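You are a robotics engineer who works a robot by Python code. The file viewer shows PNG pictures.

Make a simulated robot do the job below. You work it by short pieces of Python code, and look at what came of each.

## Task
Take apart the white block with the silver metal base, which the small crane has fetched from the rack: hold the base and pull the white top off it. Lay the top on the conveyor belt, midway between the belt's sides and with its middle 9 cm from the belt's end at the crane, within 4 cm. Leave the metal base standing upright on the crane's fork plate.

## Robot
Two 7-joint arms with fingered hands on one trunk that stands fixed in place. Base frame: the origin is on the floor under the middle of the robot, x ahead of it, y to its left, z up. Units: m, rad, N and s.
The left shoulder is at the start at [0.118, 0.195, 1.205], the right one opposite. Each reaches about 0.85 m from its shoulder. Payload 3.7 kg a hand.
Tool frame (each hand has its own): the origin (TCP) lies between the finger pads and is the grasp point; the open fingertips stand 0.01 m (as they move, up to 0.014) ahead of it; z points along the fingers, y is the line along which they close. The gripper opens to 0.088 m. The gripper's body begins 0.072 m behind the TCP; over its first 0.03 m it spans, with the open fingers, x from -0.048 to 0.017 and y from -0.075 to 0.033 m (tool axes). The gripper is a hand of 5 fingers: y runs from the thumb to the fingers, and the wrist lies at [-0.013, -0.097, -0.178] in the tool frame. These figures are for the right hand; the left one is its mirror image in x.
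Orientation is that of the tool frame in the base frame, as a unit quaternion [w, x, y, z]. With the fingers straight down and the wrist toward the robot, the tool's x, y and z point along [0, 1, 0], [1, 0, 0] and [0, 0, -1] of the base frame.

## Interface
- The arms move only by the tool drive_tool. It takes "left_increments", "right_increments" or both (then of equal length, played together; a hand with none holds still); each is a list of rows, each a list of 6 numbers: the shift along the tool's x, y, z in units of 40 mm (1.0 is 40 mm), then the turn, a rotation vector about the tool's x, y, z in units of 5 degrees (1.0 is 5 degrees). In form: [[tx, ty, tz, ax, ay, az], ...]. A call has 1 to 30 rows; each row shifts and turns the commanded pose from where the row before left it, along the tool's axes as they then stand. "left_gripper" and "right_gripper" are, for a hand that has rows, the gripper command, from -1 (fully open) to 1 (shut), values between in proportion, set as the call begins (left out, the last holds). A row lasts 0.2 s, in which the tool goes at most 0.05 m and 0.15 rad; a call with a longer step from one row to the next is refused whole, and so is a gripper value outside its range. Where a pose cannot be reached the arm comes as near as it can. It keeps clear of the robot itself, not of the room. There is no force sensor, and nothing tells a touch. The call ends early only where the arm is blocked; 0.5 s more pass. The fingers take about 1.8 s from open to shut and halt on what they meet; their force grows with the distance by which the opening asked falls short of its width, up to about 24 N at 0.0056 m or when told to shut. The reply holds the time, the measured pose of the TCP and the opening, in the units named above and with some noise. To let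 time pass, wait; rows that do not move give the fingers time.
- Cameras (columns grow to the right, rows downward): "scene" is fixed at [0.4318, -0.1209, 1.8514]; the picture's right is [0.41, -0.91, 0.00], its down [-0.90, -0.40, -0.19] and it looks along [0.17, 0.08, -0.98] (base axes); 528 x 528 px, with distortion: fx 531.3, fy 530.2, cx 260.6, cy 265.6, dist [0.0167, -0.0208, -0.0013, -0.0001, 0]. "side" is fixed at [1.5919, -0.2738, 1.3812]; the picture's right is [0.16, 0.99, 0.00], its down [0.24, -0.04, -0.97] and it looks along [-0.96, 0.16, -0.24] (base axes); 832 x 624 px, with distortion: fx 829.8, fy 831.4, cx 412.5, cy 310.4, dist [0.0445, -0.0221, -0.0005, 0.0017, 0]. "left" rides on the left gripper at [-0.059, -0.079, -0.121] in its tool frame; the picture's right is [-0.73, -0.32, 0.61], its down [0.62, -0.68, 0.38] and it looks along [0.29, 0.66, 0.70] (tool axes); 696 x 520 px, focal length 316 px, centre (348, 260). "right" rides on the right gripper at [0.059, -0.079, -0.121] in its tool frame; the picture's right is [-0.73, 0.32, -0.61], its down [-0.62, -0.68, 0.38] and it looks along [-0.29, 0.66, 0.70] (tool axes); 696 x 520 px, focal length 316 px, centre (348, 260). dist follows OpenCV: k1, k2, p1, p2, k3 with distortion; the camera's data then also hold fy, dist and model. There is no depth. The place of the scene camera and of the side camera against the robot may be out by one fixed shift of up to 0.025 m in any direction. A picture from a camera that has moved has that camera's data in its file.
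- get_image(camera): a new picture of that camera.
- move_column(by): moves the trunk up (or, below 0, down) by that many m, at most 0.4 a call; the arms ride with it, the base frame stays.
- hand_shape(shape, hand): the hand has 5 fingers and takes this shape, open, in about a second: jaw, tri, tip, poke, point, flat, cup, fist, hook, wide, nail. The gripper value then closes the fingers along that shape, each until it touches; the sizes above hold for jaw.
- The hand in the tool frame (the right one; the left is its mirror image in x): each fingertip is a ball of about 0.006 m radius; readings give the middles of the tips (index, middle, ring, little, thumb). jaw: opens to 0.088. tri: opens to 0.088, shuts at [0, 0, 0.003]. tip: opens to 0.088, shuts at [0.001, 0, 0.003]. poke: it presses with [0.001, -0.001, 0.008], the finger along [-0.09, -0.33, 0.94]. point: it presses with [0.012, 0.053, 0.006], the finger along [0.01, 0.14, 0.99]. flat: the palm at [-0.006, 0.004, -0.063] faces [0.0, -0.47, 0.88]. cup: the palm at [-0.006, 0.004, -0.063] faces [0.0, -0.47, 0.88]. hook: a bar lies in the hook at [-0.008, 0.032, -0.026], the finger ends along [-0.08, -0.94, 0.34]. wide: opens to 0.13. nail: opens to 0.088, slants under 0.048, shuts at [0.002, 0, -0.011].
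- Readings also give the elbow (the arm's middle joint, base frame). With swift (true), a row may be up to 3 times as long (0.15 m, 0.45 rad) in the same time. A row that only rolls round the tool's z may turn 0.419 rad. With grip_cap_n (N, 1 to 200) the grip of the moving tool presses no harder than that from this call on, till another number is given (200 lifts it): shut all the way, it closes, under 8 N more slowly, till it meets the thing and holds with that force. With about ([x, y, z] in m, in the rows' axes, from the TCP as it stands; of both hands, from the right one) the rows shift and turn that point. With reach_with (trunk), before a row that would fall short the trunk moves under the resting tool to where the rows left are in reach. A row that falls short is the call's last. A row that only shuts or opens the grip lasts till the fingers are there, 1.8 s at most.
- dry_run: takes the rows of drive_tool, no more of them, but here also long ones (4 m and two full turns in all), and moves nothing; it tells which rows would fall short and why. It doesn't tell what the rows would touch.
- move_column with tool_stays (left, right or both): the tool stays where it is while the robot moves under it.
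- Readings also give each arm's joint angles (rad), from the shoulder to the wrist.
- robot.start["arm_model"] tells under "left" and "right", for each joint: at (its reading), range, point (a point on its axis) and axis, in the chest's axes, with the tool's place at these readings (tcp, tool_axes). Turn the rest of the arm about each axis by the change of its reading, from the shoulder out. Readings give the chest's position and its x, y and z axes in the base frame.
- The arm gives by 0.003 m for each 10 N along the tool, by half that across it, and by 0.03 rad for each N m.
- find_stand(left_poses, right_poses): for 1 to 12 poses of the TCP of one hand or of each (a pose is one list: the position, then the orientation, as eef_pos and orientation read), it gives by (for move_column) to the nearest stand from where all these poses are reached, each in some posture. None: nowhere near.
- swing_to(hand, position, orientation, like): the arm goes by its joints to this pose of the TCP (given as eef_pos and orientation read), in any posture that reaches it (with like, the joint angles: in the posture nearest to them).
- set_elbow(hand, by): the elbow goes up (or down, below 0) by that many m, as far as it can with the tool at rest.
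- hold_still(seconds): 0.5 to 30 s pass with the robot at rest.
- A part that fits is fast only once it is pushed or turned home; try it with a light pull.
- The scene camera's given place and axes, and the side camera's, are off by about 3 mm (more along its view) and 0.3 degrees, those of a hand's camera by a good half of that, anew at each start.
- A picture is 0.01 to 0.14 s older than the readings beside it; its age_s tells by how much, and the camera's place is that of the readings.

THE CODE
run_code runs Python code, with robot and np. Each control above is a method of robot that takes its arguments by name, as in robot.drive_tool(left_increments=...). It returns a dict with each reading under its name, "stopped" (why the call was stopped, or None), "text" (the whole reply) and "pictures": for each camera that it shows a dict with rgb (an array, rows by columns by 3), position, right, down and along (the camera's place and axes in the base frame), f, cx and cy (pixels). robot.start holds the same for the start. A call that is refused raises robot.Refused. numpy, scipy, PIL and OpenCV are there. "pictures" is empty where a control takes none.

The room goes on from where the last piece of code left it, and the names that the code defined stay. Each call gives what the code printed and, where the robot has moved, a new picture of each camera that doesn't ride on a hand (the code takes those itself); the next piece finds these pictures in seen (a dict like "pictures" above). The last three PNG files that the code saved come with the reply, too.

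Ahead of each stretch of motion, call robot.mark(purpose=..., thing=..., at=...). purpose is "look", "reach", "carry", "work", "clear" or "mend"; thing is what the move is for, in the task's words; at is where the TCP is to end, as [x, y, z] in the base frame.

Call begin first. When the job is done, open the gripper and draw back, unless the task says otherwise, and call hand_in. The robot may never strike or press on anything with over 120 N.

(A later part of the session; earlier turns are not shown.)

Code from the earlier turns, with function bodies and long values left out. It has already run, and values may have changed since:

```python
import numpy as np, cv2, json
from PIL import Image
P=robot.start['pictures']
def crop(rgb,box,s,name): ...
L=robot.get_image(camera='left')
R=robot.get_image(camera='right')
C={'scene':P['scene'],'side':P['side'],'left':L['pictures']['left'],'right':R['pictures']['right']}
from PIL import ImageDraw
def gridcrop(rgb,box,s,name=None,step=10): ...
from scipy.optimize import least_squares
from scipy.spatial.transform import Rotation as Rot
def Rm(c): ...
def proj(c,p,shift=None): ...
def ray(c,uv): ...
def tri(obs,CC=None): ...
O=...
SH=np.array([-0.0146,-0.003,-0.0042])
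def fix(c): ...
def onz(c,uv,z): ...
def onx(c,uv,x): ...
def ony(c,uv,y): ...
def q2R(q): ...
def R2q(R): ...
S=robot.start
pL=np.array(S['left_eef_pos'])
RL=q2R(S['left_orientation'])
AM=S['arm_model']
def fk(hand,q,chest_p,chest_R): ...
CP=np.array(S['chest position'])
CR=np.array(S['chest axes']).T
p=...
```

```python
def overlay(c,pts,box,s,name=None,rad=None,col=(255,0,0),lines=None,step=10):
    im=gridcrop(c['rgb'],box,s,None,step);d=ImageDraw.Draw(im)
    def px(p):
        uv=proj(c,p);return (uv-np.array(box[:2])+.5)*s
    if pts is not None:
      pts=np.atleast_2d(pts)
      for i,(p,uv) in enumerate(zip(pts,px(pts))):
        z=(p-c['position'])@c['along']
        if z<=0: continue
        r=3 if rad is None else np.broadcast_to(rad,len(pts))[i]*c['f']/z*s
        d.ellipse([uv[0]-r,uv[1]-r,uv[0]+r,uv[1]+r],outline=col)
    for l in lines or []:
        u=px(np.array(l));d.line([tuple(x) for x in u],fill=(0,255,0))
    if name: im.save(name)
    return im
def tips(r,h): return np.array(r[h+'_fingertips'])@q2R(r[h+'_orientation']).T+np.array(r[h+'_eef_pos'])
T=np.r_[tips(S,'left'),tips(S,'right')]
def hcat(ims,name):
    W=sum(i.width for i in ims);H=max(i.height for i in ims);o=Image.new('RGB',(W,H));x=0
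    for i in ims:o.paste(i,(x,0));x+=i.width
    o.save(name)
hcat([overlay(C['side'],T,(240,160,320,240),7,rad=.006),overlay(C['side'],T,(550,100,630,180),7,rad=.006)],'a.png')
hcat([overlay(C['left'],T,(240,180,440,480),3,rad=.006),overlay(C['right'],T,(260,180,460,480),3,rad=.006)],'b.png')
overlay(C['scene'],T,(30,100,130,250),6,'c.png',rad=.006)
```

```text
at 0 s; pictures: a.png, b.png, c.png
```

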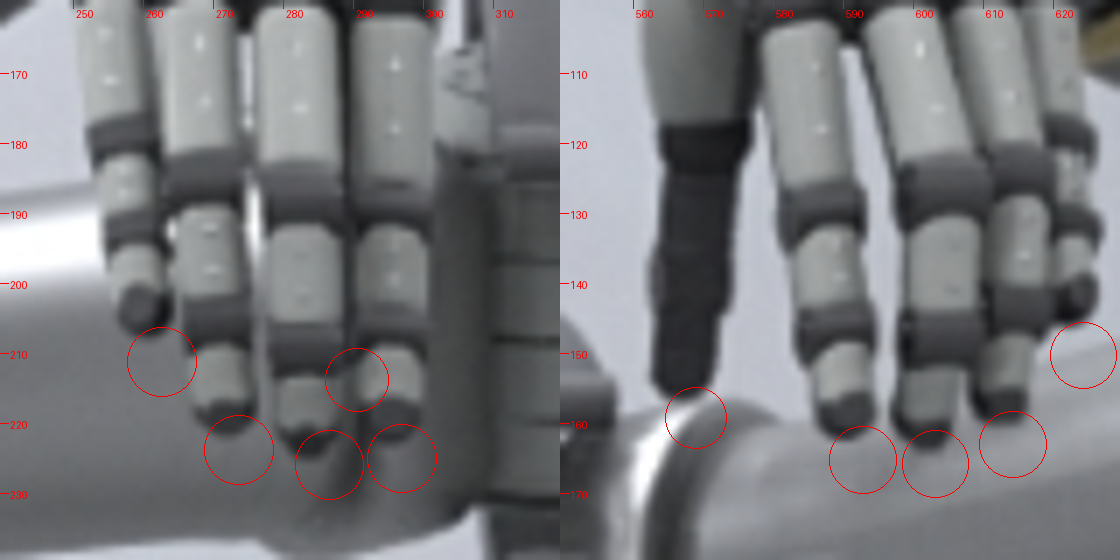

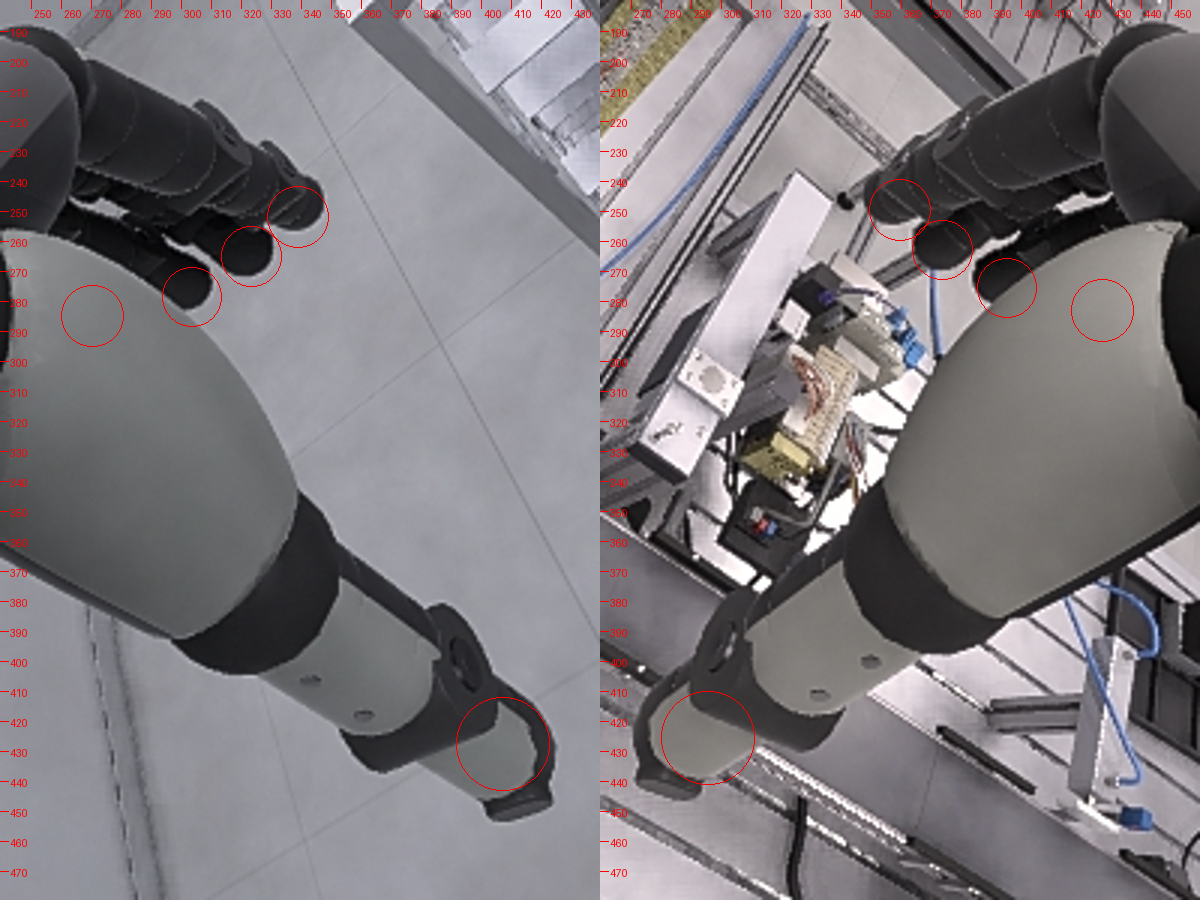

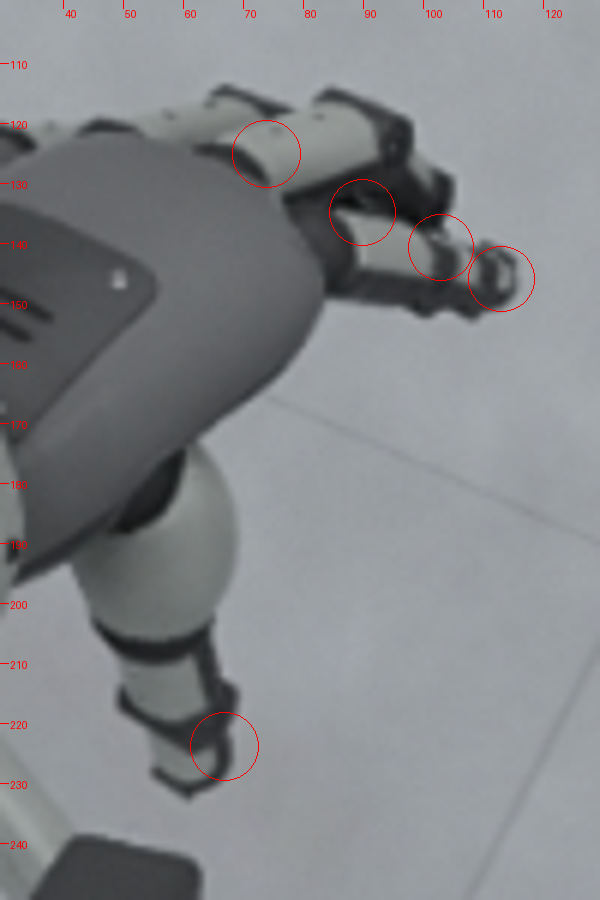

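```python
C0={'scene':P['scene'],'side':P['side'],'left':L['pictures']['left'],'right':R['pictures']['right']}
print(proj(C['side'],[C['right']['position'],C['left']['position']]))
OB=dict(O); OB.pop('NRb')
OB.update({'p1':{'scene':(183.3,168.3),'left':(446.5,159),'side':(534.5,176.5)},
'p2':{'scene':(209.3,123),'left':(404.7,115),'side':(547.5,181.5)},
'pf':{'left':(288.7,15.5),'side':(742,237)},
'b1':{'scene':(299,247.3),'right':(147.5,241.3),'left':(604,240.3)},
'ss':{'scene':(322,165),'right':(222.5,95.5),'left':(534.5,114.7)},
'mh':{'scene':(338.5,115),'right':(262.5,43.3),'left':(486.5,74)},
'disc':{'scene':(431.5,276.5),'right':(297,305.5),'side':(229,529.5)},
'rail':{'scene':(369,301.5),'right':(221,323.5),'side':(299,529)}})
# anchors: (camera, world point, pixel, sigma px)
TLt=tips(S,'left');TRt=tips(S,'right')
AN=[('side',TRt[0],(294.7,218),1.5),('side',TRt[1],(283,220),1.5),('side',TRt[2],(271.5,217.3),1.5),('side',TRt[3],(259.5,203),1.5),
('side',TLt[0],(590,157.7),1.5),('side',TLt[1],(601.5,159.3),1.5),('side',TLt[2],(612.3,155.7),1.5),('side',TLt[4],(566.8,152),1.5),
('scene',TLt[4],(62,226),2),('scene',TLt[0],(110.5,146),2),
('left',TLt[0],(337.5,247.5),2),('left',TLt[1],(321,262.5),2),('left',TLt[4],(407,432),3),
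('right',TRt[0],(357,245.5),2),('right',TRt[1],(372,260.5),2),('right',TRt[4],(289,429),3)]
names=list(C0);keys=list(OB)
def mk(x):
    out={}
    for i,n in enumerate(names):
        c=dict(C0[n]);d=x[3+6*i:9+6*i];Rr=Rot.from_rotvec(d[3:]).as_matrix()
        c['position']=c['position']+d[:3]+(x[:3] if n in('scene','side') else 0)
        for a in('right','down','along'):c[a]=Rr@c[a]
        out[n]=c
    return out
def res(x,useA=True):
    cc=mk(x);r=[x[:3]/.015]
    for i,n in enumerate(names):
        d=x[3+6*i:9+6*i];k=1 if n in('scene','side') else .55
        r+= [d[:3]/(.003*k),d[3:]/np.radians(.25*k)]
    for j,k in enumerate(keys):
        p=x[27+3*j:30+3*j]
        for n,uv in OB[k].items(): r.append((proj(cc[n],p)[0]-uv)/.5)
    if useA:
        for n,p,uv,s in AN: r.append((proj(cc[n],p)[0]-uv)/s)
    return np.concatenate(r)
x0=np.r_[SH,np.zeros(24),np.concatenate([tri(OB[k])[0] for k in keys])]
for useA in(False,True):
    sol=least_squares(res,x0,args=(useA,),loss='soft_l1',x_scale=.001);x=sol.x;cc=mk(x)
    print('cost',sol.cost,'shift',x[:3])
    for i,n in enumerate(names):print(n,x[3+6*i:6+6*i],np.degrees(x[6+6*i:9+6*i]))
    for k in keys:print(k,*tri(OB[k],cc))
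    print([np.round(proj(cc[n],p)[0]-uv,1) for n,p,uv,s in AN])
```

```text
[[332.1371 119.1342]
 [524.5987  65.7121]]
cost 8.94793067340659 shift [-0.0112 -0.0025 -0.009 ]
scene [ 0.0003 -0.0014  0.    ] [ 0.0085 -0.1122  0.1393]
side [-0.0007  0.0013 -0.0003] [ 0.1133 -0.0098  0.0053]
left [ 0.001   0.002  -0.0011] [ 0.0372 -0.0267  0.0033]
right [-0.0009 -0.0019  0.0013] [-0.0586  0.0323 -0.0727]
FL [0.7664 0.0039 1.1121] {'scene': array([-0.3, -0. ]), 'side': array([-0.2, -0. ]), 'right': array([0.3, 0.2])}
FR [ 0.7664 -0.0431  1.1117] {'scene': array([0.4, 0.3]), 'side': array([0.2, 0. ]), 'right': array([-0.3, -0.3]), 'left': array([-0.2, -0.1])}
NR [ 0.719  -0.0432  1.1123] {'scene': array([-0.1, -0. ]), 'right': array([0.1, 0.1]), 'left': array([ 0. , -0.1])}
NL [0.7198 0.0037 1.1125] {'scene': array([ 0.2, -0.1]), 'side': array([-0.3,  0.1]), 'right': array([-0.6, -0.6])}
hL [ 0.7427 -0.0066  1.1128] {'scene': array([-0.,  0.]), 'side': array([ 0.2, -0.1]), 'right': array([0.1, 0.1])}
hR [ 0.7428 -0.0325  1.1126] {'scene': array([-0.1, -0.1]), 'side': array([ 0.2, -0.1]), 'right': array([0.1, 0.2]), 'left': array([ 0.2, -0. ])}
NRm [ 0.72   -0.0424  1.0873] {'scene': array([-0.5,  0.1]), 'right': array([0.4, 0.5]), 'left': array([-0.2, -0.3])}
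p1 [0.5842 0.0421 1.2844] {'scene': array([-0.1,  0.1]), 'left': array([-0.3, -0.1]), 'side': array([-0.1,  0. ])}
p2 [0.645  0.0387 1.284 ] {'scene': array([ 0.1, -0. ]), 'left': array([0. , 0.3]), 'side': array([ 0.1, -0.2])}
pf [1.0596 0.0384 1.2832] {'left': array([-0. ,  0.1]), 'side': array([-0.,  0.])}
b1 [ 0.6578 -0.0994  0.8514] {'scene': array([-0.1,  0.1]), 'right': array([0.1, 0.1]), 'left': array([-0.2, -0.1])}
ss [ 0.7248 -0.0877  1.1052] {'scene': array([0.2, 0. ]), 'right': array([ 0. , -0.4]), 'left': array([0.1, 0.4])}
mh [ 0.7849 -0.0816  1.1485] {'scene': array([-0. , -0.1]), 'right': array([ 0. , -0.1]), 'left': array([0.3, 0.1])}
disc [ 0.695  -0.3398  0.8997] {'scene': array([ 0.3, -0.1]), 'right': array([-0.2,  0.1]), 'side': array([ 0.3, -0.1])}
rail [ 0.6165 -0.2601  0.8508] {'scene': array([-0.2, -0.3]), 'right': array([0.1, 0.2]), 'side': array([-0.2, -0.1])}
[array([0.4, 2.4]), array([1.8, 1.3]), array([0.4, 1.8]), array([1.4, 3.5]), array([0.9, 3.7]), array([-0.3,  2.7]), array([-0.1,  3.5]), array([0.4, 3.7]), array([ 0.8, -0.1]), array([-0.7,  1.4]), array([3.3, 2.8]), array([4.2, 1.1]), array([ 4.3, -4. ]), array([-1. ,  1.5]), array([-1.7, -0.3]), array([ 1.9, -8.4])]
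cost 15.50373197844717 shift [-0.0117 -0.0023 -0.0109]
scene [ 0.001  -0.002  -0.0003] [ 0.0095 -0.1349  0.1485]
side [-0.0014  0.0018 -0.0001] [-0.01   -0.0778 -0.0049]
left [ 0.0018  0.0021 -0.0044] [-0.0201 -0.0639  0.0083]
right [ 0.0006 -0.0022 -0.0008] [-0.09    0.126  -0.0081]
FL [0.7672 0.0038 1.1094] {'scene': array([-0.3, -0. ]), 'side': array([-0.1, -0. ]), 'right': array([0.4, 0.2])}
FR [ 0.7671 -0.0432  1.109 ] {'scene': array([0.3, 0.3]), 'side': array([0.2, 0.1]), 'right': array([-0.4, -0.3]), 'left': array([-0.2, -0.1])}
NR [ 0.7198 -0.0433  1.1096] {'scene': array([-0.1, -0. ]), 'right': array([0. , 0.2]), 'left': array([-0. , -0.1])}
NL [0.7206 0.0036 1.1098] {'scene': array([ 0.2, -0.1]), 'side': array([-0.2,  0.1]), 'right': array([-0.7, -0.5])}
hL [ 0.7435 -0.0067  1.1101] {'scene': array([0. , 0.1]), 'side': array([ 0.2, -0.1]), 'right': array([0.1, 0.2])}
hR [ 0.7436 -0.0325  1.1099] {'scene': array([-0.1, -0.1]), 'side': array([ 0.2, -0.1]), 'right': array([0.1, 0.2]), 'left': array([ 0.1, -0.1])}
NRm [ 0.7208 -0.0425  1.0846] {'scene': array([-0.5,  0.1]), 'right': array([0.3, 0.5]), 'left': array([-0.2, -0.4])}
p1 [0.585  0.0422 1.2811] {'scene': array([-0.,  0.]), 'left': array([-0.4,  0.1]), 'side': array([-0.2, -0. ])}
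p2 [0.646  0.0388 1.2808] {'scene': array([ 0.2, -0. ]), 'left': array([-0. ,  0.4]), 'side': array([ 0. , -0.2])}
pf [1.0597 0.0385 1.2804] {'left': array([0. , 0.1]), 'side': array([-0., -0.])}
b1 [ 0.6586 -0.0996  0.8488] {'scene': array([-0.1,  0.1]), 'right': array([ 0.2, -0.1]), 'left': array([-0.1, -0. ])}
ss [ 0.7257 -0.0878  1.1026] {'scene': array([ 0.2, -0. ]), 'right': array([-0.1, -0.3]), 'left': array([0.1, 0.3])}
mh [ 0.7858 -0.0817  1.1457] {'scene': array([-0.1, -0.1]), 'right': array([ 0. , -0.1]), 'left': array([0.2, 0.1])}
disc [ 0.6955 -0.3398  0.8978] {'scene': array([ 0.2, -0.1]), 'right': array([-0.2,  0.1]), 'side': array([ 0.2, -0.1])}
rail [ 0.6171 -0.2604  0.8486] {'scene': array([-0.2, -0.2]), 'right': array([0. , 0.2]), 'side': array([-0.3, -0.1])}
[array([-0.2,  0.1]), array([ 1.2, -0.9]), array([-0.3, -0.4]), array([0.7, 1.2]), array([0.7, 0.8]), array([-0.4, -0.3]), array([-0.2,  0.5]), array([0.2, 0.9]), array([-0.3, -0.3]), array([-1.6,  0.8]), array([0.2, 1.4]), array([ 0.9, -0. ]), array([ 1.1, -1.8]), array([0.5, 1.2]), array([-0.1, -0.5]), array([ 2.3, -5.5])]
at 0 s; pictures: none, as the robot has not moved
```

```python
C=cc; CAL=x.copy()
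def calib(c,n):
    i=names.index(n);c=dict(c);d=CAL[3+6*i:9+6*i];Rr=Rot.from_rotvec(d[3:]).as_matrix()
    c['position']=c['position']+d[:3]+CAL[:3]
    for a in('right','down','along'):c[a]=Rr@c[a]
    return c
for n,o in {'plate corner':{'scene':(312.5,138.3),'right':(220,50.5),'left':(494,112)},
 'post top':{'right':(257,121),'left':(578.5,75)},'rail end':{'scene':(310,168.5),'right':(203,96),'left':(527,135)},
 'small box':{'right':(205,116),'left':(539.7,141)},'end block':{'right':(294,163),'left':(621,44)},
 'NRb':O['NRb']}.items(): print(n,*tri(o))
print('back plate top, inner edge',[ony(C['right'],uv,-0.0445) for uv in[(190.5,68),(201.8,63.3)]],'outer',[ony(C['right'],uv,-0.048) for uv in[(193,70.6),(204.5,65.6)]])
print('side seam/bottom',[onx(C['side'],uv,0.767) for uv in[(502.3,378),(544.5,376),(501.8,399.2),(544,396.5)]])
print('shelves',[ony(C['side'],uv,0.0275) for uv in[(534,254),(534,265),(532,316),(532,327),(528,436),(528,447)]])
print('shelves',[onx(C['side'],uv,0.640) for uv in[(533,253),(533,266),(531,315),(531,328),(527,435),(527,448)]])
z=0.849
for uv in [(346,292),(335,319.5),(369,303),(357,329),(397,317),(394,346)]: print('scene on z',uv,onz(C['scene'],uv,z))
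for uv in [(333.5,539),(321,538.5),(318,524.5),(260,529.5),(206,532)]: print('side on x',uv,onx(C['side'],uv,0.612))
def frame(z,y):
    z=np.array(z,float);z/=np.linalg.norm(z);y=np.array(y,float);y=y-z*(y@z);y/=np.linalg.norm(y);return np.c_[np.cross(y,z),y,z]
def Rx(a):return Rot.from_euler('x',a,degrees=True).as_matrix()
def Ry(a):return Rot.from_euler('y',a,degrees=True).as_matrix()
def Rz(a):return Rot.from_euler('z',a,degrees=True).as_matrix()
DOWN=frame([0,0,-1],[1,0,0]);FWD=frame([1,0,0],[0,1,0])
for th in(0,10,20,30):
  for pi in (0,8):
    Rt=Ry(-pi)@Rx(th)@DOWN
    r=robot.find_stand(left_poses=[[0.743,-0.022,1.10]+R2q(Rt)])
    print(th,pi,Rt[:,2],r['text'])
```

```text
plate corner [ 0.7487 -0.0596  1.1256] {'scene': array([-0.3, -0.8]), 'right': array([-0.1,  0. ]), 'left': array([ 1.1, -0.1])}
post top [ 0.714  -0.1335  1.1189] {'right': array([ 0.2, -0.1]), 'left': array([0.1, 0.3])}
rail end [ 0.7203 -0.0721  1.088 ] {'scene': array([ 0. , -0.8]), 'right': array([-0. , -0.4]), 'left': array([1.3, 0.4])}
small box [ 0.7195 -0.0821  1.0673] {'right': array([-0.2,  0.1]), 'left': array([-0.1, -0.2])}
end block [ 0.7249 -0.1889  1.1012] {'right': array([-0.,  0.]), 'left': array([-0., -0.])}
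NRb [ 0.7209 -0.0423  1.0631] {'scene': array([-0.3, -0.5]), 'right': array([-1. ,  0.8]), 'left': array([ 0.1, -1. ])}
back plate top, inner edge [array([ 0.7345, -0.0445,  1.0928]), array([ 0.7542, -0.0445,  1.0924])] outer [array([ 0.7339, -0.048 ,  1.093 ]), array([ 0.7541, -0.048 ,  1.0927])]
side seam/bottom [array([ 0.767 , -0.043 ,  1.0864]), array([0.767 , 0.0035, 1.0861]), array([ 0.767 , -0.0429,  1.0626]), array([0.767 , 0.0038, 1.0629])]
shelves [array([0.6411, 0.0275, 1.1952]), array([0.6426, 0.0275, 1.1822]), array([0.6421, 0.0275, 1.1195]), array([0.6437, 0.0275, 1.1062]), array([0.6429, 0.0275, 0.9648]), array([0.6444, 0.0275, 0.9507])]
shelves [array([0.64  , 0.0266, 1.1963]), array([0.64  , 0.0272, 1.1805]), array([0.64  , 0.0269, 1.1203]), array([0.64  , 0.0275, 1.104 ]), array([0.64  , 0.0271, 0.965 ]), array([0.64  , 0.0277, 0.9474])]
scene on z (346, 292) [ 0.6158 -0.2146  0.849 ]
scene on z (335, 319.5) [ 0.5595 -0.2158  0.849 ]
scene on z (369, 303) [ 0.6142 -0.2619  0.849 ]
scene on z (357, 329) [ 0.5599 -0.2598  0.849 ]
scene on z (397, 317) [ 0.6112 -0.3193  0.849 ]
scene on z (394, 346) [ 0.5589 -0.3339  0.849 ]
side on x (333.5, 539) [ 0.612  -0.2167  0.8278]
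side on x (321, 538.5) [ 0.612  -0.2326  0.8299]
side on x (318, 524.5) [ 0.612  -0.2359  0.8498]
side on x (260, 529.5) [ 0.612  -0.3084  0.8495]
side on x (206, 532) [ 0.612  -0.3742  0.8523]
0 0 [ 0.  0. -1.] by: -0.1
0 8 [ 0.1392  0.     -0.9903] by: -0.1
10 0 [ 0.      0.1736 -0.9848] by: -0.2
10 8 [ 0.1371  0.1736 -0.9752] by: -0.1
20 0 [ 0.      0.342  -0.9397] by: -0.2
20 8 [ 0.1308  0.342  -0.9305] by: -0.2
30 0 [ 0.     0.5   -0.866] by: -0.1
30 8 [ 0.1205  0.5    -0.8576] by: -0.2
at 0 s; pictures: scene, side
```

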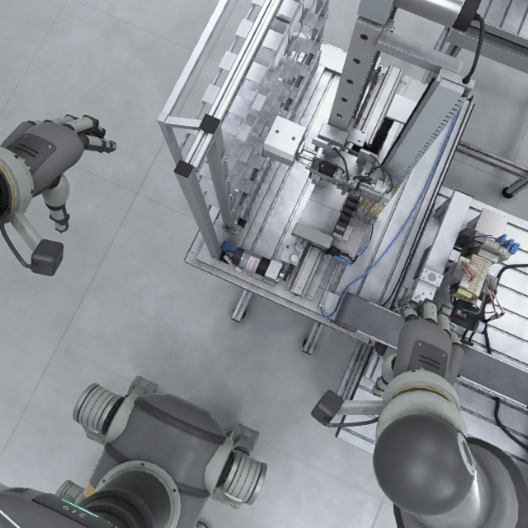

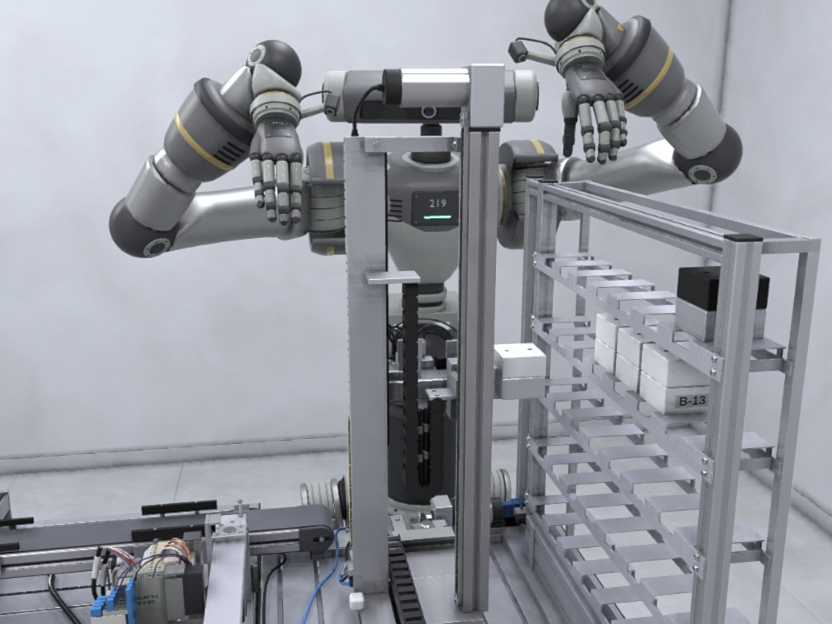

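```python
BOX={'post1':([.576,.033,.8],[.594,.052,1.283]),'post2':([.636,.029,.8],[.656,.049,1.283]),'toprail':([.58,.029,1.258],[1.07,.097,1.283]),
'outer':([.625,.078,.8],[.645,.098,1.283]),
'sh1':([.636,.0265,1.178],[1.07,.097,1.203]),'sh2':([.636,.0265,1.102],[1.07,.097,1.127]),'sh3':([.636,.0265,1.025],[1.07,.097,1.05]),'sh4':([.636,.0265,.946],[1.07,.097,.971]),
'carr':([.712,-.20,1.045],[.79,-.068,1.105]),'plate':([.746,-.105,1.06],[.79,-.0595,1.127]),'cables':([.705,-.20,1.05],[.76,-.088,1.155]),
'rods':([.732,-.07,1.055],[.756,-.048,1.082]),'back':([.734,-.049,1.058],[.754,-.0435,1.093]),
'mast':([.784,-.10,.8],[.82,-.066,1.41]),'duct':([.782,-.215,.8],[.83,-.17,1.32]),'motor':([.78,-.19,1.29],[.83,-.06,1.41]),
'table':([.55,-.9,.0],[1.1,.1,.81]),'drive':([.57,-.2,.8],[.72,.04,.87]),'belt':([.553,-.9,.80],[.62,-.215,.849]),
'guideN':([.545,-.48,.85],[.562,-.36,.875]),'guideF':([.61,-.48,.85],[.625,-.36,.875]),'bridge':([.635,-.37,.8],[.85,-.315,.925]),'elec':([.63,-.5,.8],[.85,-.37,.92])}
BLOCK={'block':([.720,-.0432,1.063],[.767,.0038,1.110])}
def seg(a,b,ra,rb,n=4): return [np.r_[np.array(a)+(np.array(b)-np.array(a))*t,ra+(rb-ra)*t] for t in np.linspace(0,1,n)]
def handsph(hand,w):
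    h=w/2+.006;s=[]
    iM=[.012,.02,-.068];iP=[.009,.02+(h-.02)*.45+.003,-.03];iD=[.005,.02+(h-.02)*.78+.002,-.011];iT=[.002,h,.004]
    s+=seg(iM,iP,.009,.008)+seg(iP,iD,.008,.007,3)+seg(iD,iT,.007,.006,3)
    tB=[.008,-.03,-.063];tM=[.004,-.03-(h-.03)*.35,-.043];tI=[.002,-.03-(h-.03)*.75,-.017];tT=[0,-h,.003]
    s+=seg(tB,tM,.015,.01,3)+seg(tM,tI,.009,.008)+seg(tI,tT,.008,.006,4)
    for x_ in(-.007,-.024,-.040):
        s+=seg([x_,.022,-.069],[x_,.02,-.028],.009,.008)+seg([x_,.02,-.028],[x_,-.005,-.03],.008,.007,3)
    for x_ in(.003,-.014,-.031): s+=seg([x_,.013,-.074],[x_*.6-.005,-.035,-.10],.017,.02)
    s+=seg([-.013,-.05,-.115],[-.013,-.097,-.178],.035,.039)
    s+=seg([.02,-.06,-.12],[.06,-.085,-.13],.006,.006)+[np.r_[.063,-.088,-.131,.017],np.r_[.066,-.1,-.146,.008]]
    s=np.array(s)
    if hand=='left': s[:,0]*=-1
    return s
def armsph(pts):
    sh,el,wr=pts[1],pts[3],pts[5];u=(el-wr)/np.linalg.norm(el-wr)
    return np.array(seg(sh,el,.05,.05,6)+seg(wr+u*.10,wr+u*.14,.058,.058,2)+seg(wr+u*.17,el,.045,.048,3)+seg(wr,wr+u*.06,.039,.035,3))
def world(s,p,R_): return np.c_[s[:,:3]@R_.T+p,s[:,3]]
def clear(s,boxes=BOX,n=3):
    o=[]
    for k,(lo,hi) in boxes.items():
        d=np.linalg.norm(np.maximum(0,np.maximum(np.array(lo)-s[:,:3],s[:,:3]-np.array(hi))),axis=1)-s[:,3]
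        i=d.argmin();o.append((round(float(d[i]),4),k,int(i)))
    return sorted(o)[:n]
def clear2(a,b):
    d=np.linalg.norm(a[:,None,:3]-b[None,:,:3],axis=2)-a[:,None,3]-b[None,:,3];i=np.unravel_index(d.argmin(),d.shape);return round(float(d.min()),4),int(i[0]),int(i[1])
def ik(hand,p,R_,q0,cp=None,cr=None,it=60):
    cp=CP if cp is None else cp;cr=CR if cr is None else cr
    q=np.array(q0,float);rg=np.array(AM[hand]['range'])
    for _ in range(it):
        pp,RR,pts,ax=fk(hand,q,cp,cr)
        U,_s,V=np.linalg.svd(RR);RR=U@V
        e=np.r_[p-pp,.3*Rot.from_matrix(R_@RR.T).as_rotvec()]
        if np.linalg.norm(e)<2e-4:break
        J=np.r_[np.cross(ax,pp-pts).T,.3*ax.T]
        dq=J.T@np.linalg.solve(J@J.T+1e-4*np.eye(6),e);dq*=min(1,.3/np.abs(dq).max())
        q=np.clip(q+dq,rg[:,0],rg[:,1])
    return q,np.linalg.norm(e),pts
def path(p0,R0,wps,ds=.035,dr=.12):
    """poses along waypoints [(p,R),..]"""
    out=[];p,R_=np.array(p0),R0
    for p1,R1 in wps:
        rv=Rot.from_matrix(R_.T@R1).as_rotvec();n=max(1,int(np.ceil(max(np.linalg.norm(p1-p)/ds,np.linalg.norm(rv)/dr))))
        for t in np.arange(1,n+1)/n: out.append((p+(p1-p)*t,R_@Rot.from_rotvec(rv*t).as_matrix()))
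        p,R_=np.array(p1),R1
    return out
def rows(p0,R0,poses):
    o=[];p,R_=np.array(p0),R0
    for p1,R1 in poses:
        o.append([float(v) for v in np.r_[R_.T@(p1-p)/.04,np.degrees(Rot.from_matrix(R_.T@R1).as_rotvec())/5]]);p,R_=p1,R1
    return o
pR=np.array(S['right_eef_pos']);RR0=q2R(S['right_orientation'])
RB=Ry(-10)@FWD; RT=Ry(62)@FWD
gB=np.array([.723,-.0197,1.074]);gT=np.array([.736,-.0197,1.104])
print(RB[:,2],RT[:,2])
pl=path(pL,RL,[(np.array([.49,-.03,1.12]),Rot.from_matrix([RL,RB]).mean([.25,.75]).as_matrix()),(np.array([.60,-.035,1.065]),RB),(gB,RB)])
pr=path(pR,RR0,[(np.array([.66,-.06,1.21]),RT),(gT,RT)])
for h,pp,p0,R0 in(('left',pl,pL,RL),('right',pr,pR,RR0)):
    q=S[h+'_joint angles']
    for p,R_ in pp:
        q,e,pts=ik(h,p,R_,q)
        print(h,p,np.round(q,2),round(e,4),pts[3],clear(world(handsph(h,.06),p,R_),n=1),clear(armsph(pts),n=1))
    r=robot.dry_run(**{h+'_increments':rows(p0,R0,pp)});print(r)
print(clear2(world(handsph('left',.047),gB,RB),world(handsph('right',.06),gT,RT)))
```

```text
6)]
left [0.514  0.0956 1.2687] [ 1.96  0.7  -0.96  2.2   1.2  -1.91  1.54] 0.0 [0.3819 0.3903 1.2641] [(0.0244, 'toprail', 9)] [(0.1869, 'toprail', 6)]
left [0.5121 0.0859 1.2572] [ 1.93  0.7  -0.98  2.29  1.11 -1.91  1.69] 0.0 [0.3843 0.3896 1.2553] [(0.0267, 'toprail', 9)] [(0.1857, 'toprail', 6)]
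left [0.5103 0.0763 1.2458] [ 1.9   0.69 -1.01  2.36  1.   -1.92  1.83] 0.0 [0.3885 0.3857 1.2467] [(0.0298, 'toprail', 9)] [(0.1843, 'toprail', 6)]
left [0.5084 0.0666 1.2344] [ 1.87  0.66 -1.06  2.43  0.88 -1.95  1.97] 0.0 [0.3948 0.3783 1.238 ] [(0.0352, 'toprail', 9)] [(0.1829, 'toprail', 6)]
left [0.5066 0.057  1.2229] [ 1.84  0.62 -1.12  2.48  0.75 -2.    2.1 ] 0.0 [0.4029 0.367  1.2287] [(0.0367, 'post1', 9)] [(0.1816, 'toprail', 6)]
left [0.5048 0.0473 1.2115] [ 1.93  0.61 -1.3   2.51  0.67 -2.01  2.32] 0.0015 [0.4045 0.3604 1.2486] [(0.0374, 'post1', 9)] [(0.1829, 'toprail', 6)]
left [0.5029 0.0376 1.2001] [ 2.08  0.56 -1.54  2.51  0.63 -2.01  2.6 ] 0.01 [0.4048 0.3449 1.2861] [(0.0397, 'post1', 9)] [(0.1806, 'toprail', 6)]
left [0.5011 0.028  1.1886] [ 2.25  0.45 -1.78  2.51  0.65 -2.01  2.94] 0.0098 [0.4024 0.3118 1.3345] [(0.0433, 'post1', 9)] [(0.1776, 'toprail', 7)]
left [0.4992 0.0183 1.1772] [ 2.19  0.35 -1.83  2.51  0.58 -2.01  3.  ] 0.0533 [0.4192 0.2802 1.3203] [(0.0475, 'post1', 9)] [(0.1711, 'toprail', 7)]
left [0.4974 0.0086 1.1658] [ 2.07  0.26 -1.82  2.51  0.45 -2.01  3.  ] 0.1269 [0.4375 0.2516 1.2829] [(0.0518, 'post1', 9)] [(0.1557, 'toprail', 9)]
left [ 0.4955 -0.001   1.1543] [ 1.92  0.17 -1.81  2.5   0.26 -2.01  3.  ] 0.1976 [0.4491 0.2232 1.2355] [(0.0563, 'post1', 9)] [(0.1332, 'toprail', 5)]
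left [ 0.4937 -0.0107  1.1429] [ 1.66  0.12 -1.74  2.48 -0.16 -2.01  2.85] 0.2541 [0.4482 0.2028 1.1563] [(0.0618, 'post1', 9)] [(0.1473, 'toprail', 5)]
left [ 0.4918 -0.0203  1.1314] [ 0.88  0.06 -1.25  2.26 -1.16 -2.01  2.1 ] 0.0002 [0.3269 0.1851 0.9443] [(0.0681, 'post1', 9)] [(0.2086, 'post1', 7)]
left [ 0.49 -0.03  1.12] [ 0.85  0.02 -1.29  2.17 -1.26 -2.01  2.23] 0.0002 [0.3173 0.1733 0.9375] [(0.075, 'post1', 9)] [(0.2116, 'post1', 7)]
left [ 0.5175 -0.0312  1.1063] [ 0.85  0.03 -1.25  2.05 -1.25 -1.96  2.39] 0.0 [0.3177 0.1747 0.9377] [(0.052, 'post1', 9)] [(0.1943, 'post1', 7)]
left [ 0.545  -0.0325  1.0925] [ 0.85  0.01 -1.22  1.92 -1.24 -1.93  2.55] 0.0 [0.3192 0.1709 0.9391] [(0.0327, 'post1', 9)] [(0.1765, 'post1', 6)]
left [ 0.5725 -0.0338  1.0787] [ 0.86 -0.01 -1.19  1.78 -1.24 -1.89  2.7 ] 0.0 [0.3219 0.1626 0.9421] [(0.0251, 'post1', 9)] [(0.1568, 'post1', 6)]
left [ 0.6   -0.035  1.065] [ 0.88 -0.05 -1.15  1.62 -1.23 -1.87  2.86] 0.0 [0.3259 0.1501 0.9472] [(0.0263, 'post1', 8)] [(0.138, 'post1', 6)]
left [ 0.6307 -0.0312  1.0673] [ 0.92 -0.06 -1.11  1.54 -1.19 -1.81  2.9 ] 0.0 [0.337  0.148  0.9569] [(0.0182, 'post2', 9)] [(0.1149, 'post1', 6)]
left [ 0.6615 -0.0273  1.0695] [ 0.96 -0.07 -1.07  1.44 -1.15 -1.75  2.94] 0.0 [0.3481 0.1444 0.9679] [(0.0147, 'post2', 8)] [(0.0923, 'post1', 6)]
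left [ 0.6923 -0.0235  1.0717] [ 1.01 -0.09 -1.04  1.34 -1.11 -1.69  2.99] 0.0 [0.3593 0.1392 0.9806] [(0.0128, 'carr', 20)] [(0.0708, 'post1', 6)]
left [ 0.723  -0.0197  1.074 ] [ 1.   -0.16 -0.9   1.21 -1.2  -1.55  3.  ] 0.0022 [0.3568 0.1195 0.9837] [(0.0, 'rods', 20)] [(0.0568, 'post1', 6)]
{'stopped': None, 'text': 'left hand would fall short: row 9, 10, 11, 12, 13, 14, 15, 16 (row 9: joint 4 at its end (1 is at the shoulder); short by 0.016 m and 0.122 rad; another posture of the arm reaches the last pose; with reach_with the robot looks for a place from which the rows are in reach)\nleft fingertips at the last pose, as now bent (base frame): [[0.724, 0.029, 1.08], [0.728, 0.03, 1.066], [0.727, 0.03, 1.052], [0.714, 0.028, 1.036], [0.724, -0.07, 1.075]]', 'left hand would fall short': 'row 9, 10, 11, 12, 13, 14, 15, 16 (row 9: joint 4 at its end (1 is at the shoulder); short by 0.016 m and 0.122 rad; another posture of the arm reaches the last pose; with reach_with the robot looks for a place from which the rows are in reach)', 'left fingertips at the last pose, as now bent (base frame)': [[0.724, 0.029, 1.08], [0.728, 0.03, 1.066], [0.727, 0.03, 1.052], [0.714, 0.028, 1.036], [0.724, -0.07, 1.075]], 'pictures': {}}
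right [ 0.5153 -0.2417  1.2323] [ 1.61  0.96 -0.59  2.12 -1.84  1.94 -2.37] 0.0 [ 0.3225 -0.4588  1.1904] [(0.1687, 'cables', 9)] [(0.3165, 'toprail', 11)]
right [ 0.5265 -0.2277  1.2306] [ 1.61  0.93 -0.6   2.1  -1.85  1.89 -2.47] 0.0 [ 0.3308 -0.452   1.1874] [(0.1562, 'cables', 9)] [(0.3049, 'toprail', 11)]
right [ 0.5376 -0.2138  1.2289] [ 1.6   0.9  -0.62  2.09 -1.87  1.84 -2.57] 0.0 [ 0.3389 -0.4448  1.1844] [(0.1459, 'cables', 9)] [(0.2933, 'toprail', 11)]
right [ 0.5487 -0.1998  1.2271] [ 1.6   0.87 -0.63  2.06 -1.87  1.79 -2.67] 0.0 [ 0.3468 -0.4373  1.1815] [(0.137, 'cables', 9)] [(0.2816, 'toprail', 11)]
right [ 0.5598 -0.1858  1.2254] [ 1.59  0.83 -0.64  2.03 -1.88  1.74 -2.78] 0.0 [ 0.3547 -0.4293  1.1788] [(0.1285, 'cables', 9)] [(0.2698, 'toprail', 11)]
right [ 0.571  -0.1718  1.2237] [ 1.59  0.8  -0.66  2.   -1.88  1.7  -2.89] 0.0 [ 0.3624 -0.4209  1.1763] [(0.1202, 'cables', 9)] [(0.258, 'toprail', 11)]
right [ 0.5821 -0.1578  1.222 ] [ 1.6   0.77 -0.69  1.96 -1.87  1.64 -3.  ] 0.0005 [ 0.3687 -0.4139  1.1767] [(0.1123, 'cables', 9)] [(0.2461, 'toprail', 11)]
right [ 0.5932 -0.1439  1.2203] [ 1.83  0.87 -1.02  1.92 -1.72  1.39 -3.  ] 0.0223 [ 0.3516 -0.4329  1.225 ] [(0.1046, 'cables', 9)] [(0.2342, 'toprail', 11)]
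right [ 0.6044 -0.1299  1.2186] [ 2.    0.88 -1.28  1.87 -1.61  1.22 -3.  ] 0.0572 [ 0.3452 -0.4337  1.2593] [(0.0971, 'cables', 9)] [(0.2221, 'toprail', 11)]
right [ 0.6155 -0.1159  1.2169] [ 2.    0.84 -1.29  1.81 -1.57  1.18 -3.  ] 0.099 [ 0.3556 -0.423   1.2604] [(0.0899, 'cables', 9)] [(0.2101, 'toprail', 11)]
right [ 0.6266 -0.1019  1.2151] [ 1.93  0.77 -1.21  1.75 -1.57  1.21 -3.  ] 0.1426 [ 0.3721 -0.4074  1.2483] [(0.0849, 'cables', 9)] [(0.1983, 'toprail', 11)]
right [ 0.6377 -0.088   1.2134] [ 1.87  0.7  -1.13  1.67 -1.57  1.25 -3.  ] 0.1875 [ 0.3883 -0.3886  1.236 ] [(0.0735, 'sh1', 9)] [(0.1837, 'motor', 11)]
right [ 0.6489 -0.074   1.2117] [ 1.83  0.62 -1.06  1.59 -1.57  1.3  -3.  ] 0.2335 [ 0.4033 -0.3672  1.2262] [(0.0588, 'sh1', 9)] [(0.1651, 'motor', 11)]
right [ 0.66 -0.06  1.21] [ 1.8   0.54 -1.01  1.49 -1.57  1.35 -3.  ] 0.2808 [ 0.4166 -0.3435  1.22  ] [(0.0446, 'sh1', 9)] [(0.1455, 'motor', 11)]
right [ 0.679  -0.0499  1.1835] [ 1.79  0.51 -1.07  1.43 -1.57  1.27 -3.  ] 0.2941 [ 0.4211 -0.3345  1.215 ] [(0.0297, 'cables', 20)] [(0.1254, 'motor', 11)]
right [ 0.698  -0.0398  1.157 ] [ 1.78  0.47 -1.12  1.35 -1.57  1.21 -3.  ] 0.3095 [ 0.4266 -0.3223  1.2095] [(0.0074, 'cables', 20)] [(0.1052, 'motor', 11)]
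right [ 0.717  -0.0298  1.1305] [ 1.76  0.42 -1.16  1.26 -1.57  1.16 -3.  ] 0.3277 [ 0.4327 -0.3064  1.2026] [(0.0143, 'sh2', 9)] [(0.0845, 'motor', 11)]
right [ 0.736  -0.0197  1.104 ] [ 1.74  0.36 -1.18  1.14 -1.57  1.11 -3.  ] 0.3501 [ 0.439  -0.2861  1.1945] [(0.0034, 'plate', 20)] [(0.0638, 'motor', 11)]
{'stopped': None, 'text': 'right hand would fall short: row 8, 9, 10, 11, 12, 13, 14, 17 (row 8: joint 7 at its end (1 is at the shoulder); short by 0.007 m and 0.052 rad; another posture of the arm reaches the last pose; with reach_with the robot looks for a place from which the rows are in reach)\nright fingertips at the last pose, as now bent (base frame): [[0.732, 0.03, 1.101], [0.745, 0.031, 1.107], [0.756, 0.031, 1.116], [0.76, 0.029, 1.136], [0.736, -0.069, 1.104]]', 'right hand would fall short': 'row 8, 9, 10, 11, 12, 13, 14, 17 (row 8: joint 7 at its end (1 is at the shoulder); short by 0.007 m and 0.052 rad; another posture of the arm reaches the last pose; with reach_with the robot looks for a place from which the rows are in reach)', 'right fingertips at the last pose, as now bent (base frame)': [[0.732, 0.03, 1.101], [0.745, 0.031, 1.107], [0.756, 0.031, 1.116], [0.76, 0.029, 1.136], [0.736, -0.069, 1.104]], 'pictures': {}}
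(0.0136, 9, 9)
at 0 s; pictures: scene, side
```

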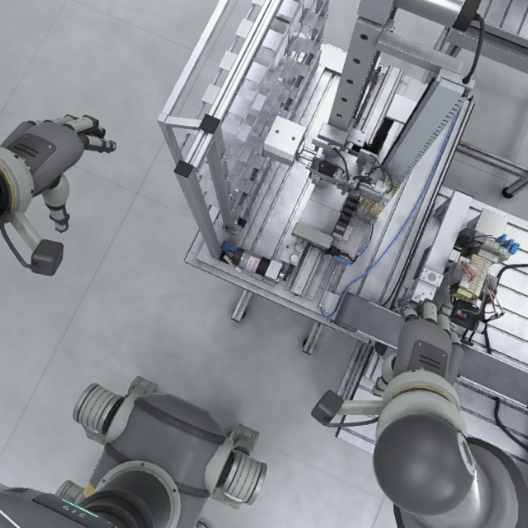

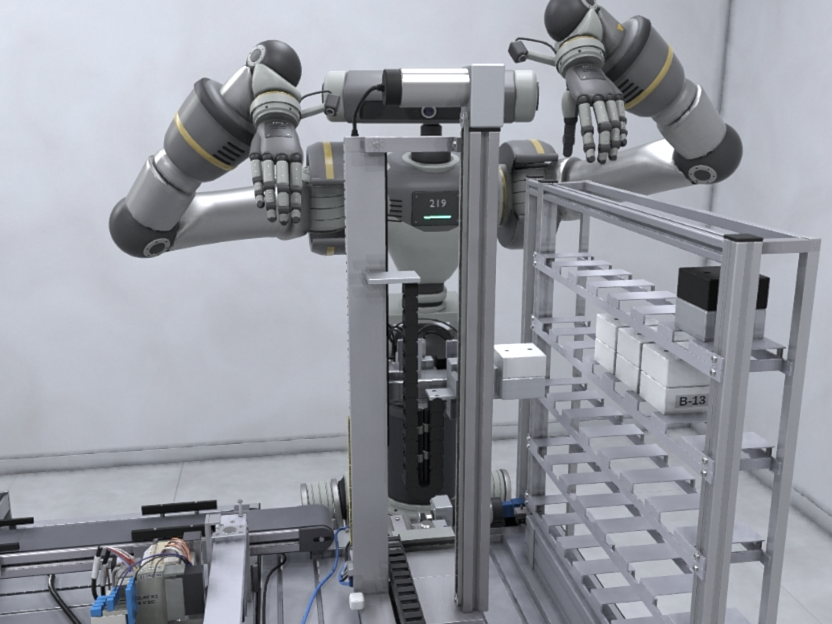

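```python
rng=np.random.default_rng(0)
def sols(h,p,R_,n=60):
    rg=np.array(AM[h]['range']);out=[]
    for _ in range(n):
        q,e,pts=ik(h,p,R_,rng.uniform(rg[:,0]+.2,rg[:,1]-.2),it=40)
        if e<5e-4:
            m=np.min(np.minimum(q-rg[:,0],rg[:,1]-q));out.append((m,q,pts))
    return out
def show(h,p,R_,n=60):
    o=sols(h,p,R_,n);q0=np.array(S[h+'_joint angles'])
    o=[a for a in o if a[0]>.08];o.sort(key=lambda a:(np.sign(a[1][5]),np.sign(a[1][6]),a[2][3][2]))
    last=None
    for m,q,pts in o:
        if last is not None and np.abs(q-last).max()<.25: continue
        last=q;print(' ',np.round(q,2),'margin %.2f'%m,'travel %.2f'%np.abs(q-q0).max(),'elbow',pts[3],clear(armsph(pts),n=1))
for a in(0,15):
    print('left base',a);show('left',gB,Ry(-a)@FWD)
print('right top');show('right',gT,RT)
print('right belt');show('right',np.array([.582,-.307,.865]),RT)
print('right base');show('right',gB,Ry(-20)@FWD)
```

```text
left base 0
  [ 0.9  -0.27 -0.68  1.29 -1.27 -1.44  2.75] margin 0.13 travel 2.67 elbow [0.3314 0.0871 0.9714] [(0.0724, 'post1', 6)]
  [ 1.11 -0.09 -1.03  1.29 -0.9  -1.7   2.88] margin 0.12 travel 2.30 elbow [0.3801 0.1382 1.0057] [(0.0497, 'post1', 6)]
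  [ 0.9  -0.27 -0.68  1.29  1.87  1.44 -0.39] margin 0.13 travel 3.45 elbow [0.3315 0.087  0.9715] [(0.0724, 'post1', 6)]
  [ 1.14 -0.07 -1.07  1.29  2.29  1.73 -0.23] margin 0.28 travel 3.74 elbow [0.3863 0.1434 1.0126] [(0.0471, 'post1', 6)]
  [ 1.36  0.   -1.39  1.29  2.65  1.88 -0.03] margin 0.12 travel 3.90 elbow [0.4199 0.1655 1.0653] [(0.0323, 'post1', 7)]
  [ 1.99 -0.2  -2.34  1.29 -2.44  1.8   0.71] margin 0.20 travel 3.83 elbow [0.4377 0.1073 1.2446] [(0.035, 'post1', 7)]
left base 15
  [ 1.4  -0.02 -1.58  1.16 -0.54 -1.9  -2.89] margin 0.11 travel 4.02 elbow [0.4228 0.1566 1.074 ] [(0.0272, 'post1', 7)]
  [ 1.86 -0.22 -2.36  1.16  0.47 -1.92 -2.32] margin 0.09 travel 3.45 elbow [0.4384 0.1013 1.2013] [(0.0319, 'post1', 7)]
  [ 0.88 -0.28 -0.67  1.16  1.62  1.37 -0.06] margin 0.13 travel 3.38 elbow [0.3266 0.0858 0.9676] [(0.0691, 'post1', 6)]
  [ 1.   -0.16 -0.91  1.16  1.88  1.54 -0.03] margin 0.24 travel 3.55 elbow [0.3566 0.1181 0.984 ] [(0.0549, 'post1', 6)]
  [ 1.19 -0.06 -1.25  1.16  2.23  1.75  0.08] margin 0.26 travel 3.76 elbow [0.3942 0.147  1.0232] [(0.0395, 'post1', 6)]
  [ 1.86 -0.23 -2.37  1.16 -2.66  1.92  0.83] margin 0.09 travel 4.05 elbow [0.438  0.0998 1.2025] [(0.0324, 'post1', 7)]
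right top
  [ 1.33 -0.32  0.22  1.24  0.27 -1.81 -1.51] margin 0.09 travel 3.80 elbow [ 0.4143 -0.0981  1.0858] [(0.0752, 'cables', 6)]
  [ 1.43  0.2  -0.59  1.25  1.09 -1.45 -1.07] margin 0.56 travel 3.44 elbow [ 0.4331 -0.2453  1.1067] [(0.0727, 'cables', 6)]
  [ 1.59  0.36 -0.98  1.25  1.4  -1.22 -0.99] margin 0.76 travel 3.21 elbow [ 0.4341 -0.2901  1.1548] [(0.0798, 'motor', 11)]
  [ 1.33 -0.02 -0.23  1.24 -2.39  1.65  1.92] margin 0.35 travel 4.19 elbow [ 0.4272 -0.1822  1.0797] [(0.0706, 'cables', 6)]
  [ 1.48  0.27 -0.74  1.24 -1.93  1.36  2.11] margin 0.65 travel 4.38 elbow [ 0.4341 -0.2649  1.1234] [(0.0749, 'cables', 6)]
  [ 2.02  0.44 -1.76  1.24 -1.12  0.79  2.08] margin 0.81 travel 4.36 elbow [ 0.4244 -0.3116  1.2675] [(0.0796, 'motor', 11)]
  [ 2.15  0.41 -2.    1.24 -0.86  0.68  1.97] margin 0.57 travel 4.25 elbow [ 0.4192 -0.3018  1.3012] [(0.0796, 'motor', 11)]
right belt
  [ 0.61  0.15  0.49  1.65  0.79 -1.89 -1.92] margin 0.11 travel 3.88 elbow [ 0.2631 -0.2595  0.9108] [(0.1048, 'guideN', 6)]
  [ 0.48  0.6   0.07  1.65  1.25 -1.47 -1.66] margin 0.54 travel 3.46 elbow [ 0.2127 -0.3839  0.9457] [(0.1179, 'guideN', 11)]
  [ 0.72  1.11 -0.67  1.65  1.74 -0.89 -1.62] margin 0.86 travel 3.55 elbow [ 0.2147 -0.4852  1.0698] [(0.118, 'guideN', 11)]
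  [ 1.05  1.21 -1.14  1.65  1.94 -0.72 -1.68] margin 0.86 travel 3.75 elbow [ 0.2291 -0.4976  1.1162] [(0.118, 'guideN', 11)]
  [ 1.84  1.19 -2.17  1.65  2.47 -0.47 -2.  ] margin 0.39 travel 4.28 elbow [ 0.2654 -0.4947  1.1934] [(0.118, 'guideN', 11)]
  [ 1.62 -0.3   1.88  1.65  2.29  1.85 -0.03] margin 0.10 travel 4.10 elbow [ 0.4367 -0.124   1.1361] [(0.1179, 'guideN', 11)]
  [ 1.95 -0.11  2.32  1.65  1.92  1.5  -0.23] margin 0.24 travel 3.73 elbow [ 0.4502 -0.1799  1.2319] [(0.1179, 'guideN', 11)]
  [ 0.52  0.38  0.27  1.65 -2.09  1.68  1.38] margin 0.32 travel 3.66 elbow [ 0.2315 -0.3262  0.919 ] [(0.1139, 'guideN', 6)]
  [ 0.47  0.67 -0.01  1.65 -1.83  1.39  1.5 ] margin 0.62 travel 3.77 elbow [ 0.2089 -0.4022  0.9586] [(0.1179, 'guideN', 11)]
  [ 0.59  1.01 -0.44  1.65 -1.52  1.02  1.54] margin 0.86 travel 3.81 elbow [ 0.2083 -0.4699  1.0372] [(0.1179, 'guideN', 11)]
  [ 0.83  1.16 -0.85  1.65 -1.32  0.82  1.5 ] margin 0.86 travel 3.78 elbow [ 0.2203 -0.4918  1.0898] [(0.1179, 'guideN', 11)]
  [ 1.05  1.21 -1.15  1.65 -1.2   0.72  1.46] margin 0.86 travel 3.73 elbow [ 0.2294 -0.4977  1.1168] [(0.1179, 'guideN', 11)]
  [ 1.25  1.24 -1.41  1.65 -1.09  0.65  1.41] margin 0.86 travel 3.68 elbow [ 0.2372 -0.4999  1.1369] [(0.118, 'guideN', 11)]
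  [ 1.46  1.24 -1.67  1.65 -0.98  0.59  1.34] margin 0.86 travel 3.62 elbow [ 0.2456 -0.5     1.1555] [(0.1179, 'guideN', 11)]
  [ 1.78  1.2  -2.1   1.65 -0.73  0.49  1.18] margin 0.47 travel 3.45 elbow [ 0.2618 -0.4962  1.187 ] [(0.1179, 'guideN', 11)]
  [ 2.    1.13 -2.4   1.65 -0.43  0.42  0.96] margin 0.16 travel 3.23 elbow [ 0.2784 -0.488   1.2144] [(0.118, 'guideN', 11)]
  [-1.    2.1   0.51  1.65 -0.07  0.39  0.68] margin 0.15 travel 2.95 elbow [ 0.2961 -0.4756  1.239 ] [(0.1179, 'guideN', 11)]
right base
  [ 0.66  0.09 -0.33  1.66  1.28 -0.34 -2.72] margin 0.28 travel 3.09 elbow [ 0.2812 -0.2157  0.914 ] [(0.1015, 'drive', 6)]
  [ 0.75  0.28 -0.56  1.66  1.1  -0.12 -2.34] margin 0.66 travel 2.91 elbow [ 0.3008 -0.2731  0.9362] [(0.1029, 'drive', 6)]
  [ 0.8   0.35 -0.66  1.66  0.4  -0.05 -1.56] margin 0.75 travel 2.21 elbow [ 0.3096 -0.2926  0.9491] [(0.1044, 'drive', 6)]
  [ 0.81  0.36 -0.68  1.66  0.09 -0.05 -1.23] margin 0.76 travel 2.04 elbow [ 0.3114 -0.2961  0.9518] [(0.1048, 'drive', 6)]
  [ 0.82  0.38 -0.7   1.66 -0.25 -0.05 -0.87] margin 0.78 travel 2.04 elbow [ 0.3132 -0.2996  0.9547] [(0.1052, 'drive', 6)]
  [ 0.84  0.39 -0.72  1.66 -0.6  -0.06 -0.51] margin 0.79 travel 2.05 elbow [ 0.3155 -0.304   0.9583] [(0.1057, 'drive', 6)]
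  [ 0.86  0.41 -0.76  1.66 -0.91 -0.08 -0.17] margin 0.81 travel 2.10 elbow [ 0.319  -0.3102  0.964 ] [(0.1066, 'drive', 6)]
  [ 0.91  0.45 -0.84  1.66 -1.15 -0.14  0.13] margin 0.85 travel 2.40 elbow [ 0.3259 -0.3213  0.9758] [(0.1085, 'drive', 6)]
  [ 1.05  0.55 -1.06  1.66 -1.28 -0.3   0.4 ] margin 0.85 travel 2.67 elbow [ 0.3455 -0.3461  1.0124] [(0.1126, 'post1', 11)]
  [ 1.34  0.62 -1.48  1.66 -1.23 -0.56  0.6 ] margin 0.85 travel 2.88 elbow [ 0.3768 -0.3651  1.0797] [(0.1126, 'post1', 11)]
  [ 1.96  0.42 -2.38  1.66 -0.96 -1.11  0.98] margin 0.19 travel 3.25 elbow [ 0.4299 -0.3107  1.2321] [(0.1126, 'post1', 11)]
  [ 1.19  0.6  -1.26  1.66  1.87  0.43 -2.63] margin 0.37 travel 3.69 elbow [ 0.3611 -0.3587  1.0445] [(0.1125, 'post1', 11)]
  [ 1.48  0.62 -1.66  1.66  1.95  0.67 -2.47] margin 0.54 travel 3.76 elbow [ 0.3894 -0.365   1.1101] [(0.1125, 'post1', 11)]
  [ 1.85  0.5  -2.2   1.66  2.11  1.   -2.25] margin 0.36 travel 3.92 elbow [ 0.4216 -0.3339  1.2016] [(0.1125, 'post1', 11)]
  [ 0.68  0.15 -0.39  1.66 -1.86  0.27  0.48] margin 0.55 travel 2.76 elbow [ 0.2861 -0.2326  0.9185] [(0.1014, 'drive', 6)]
  [ 0.79  0.33 -0.63  1.66 -2.41  0.07  1.23] margin 0.46 travel 3.50 elbow [ 0.3072 -0.2874  0.9453] [(0.1039, 'drive', 6)]
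at 0 s; pictures: none, as the robot has not moved
```

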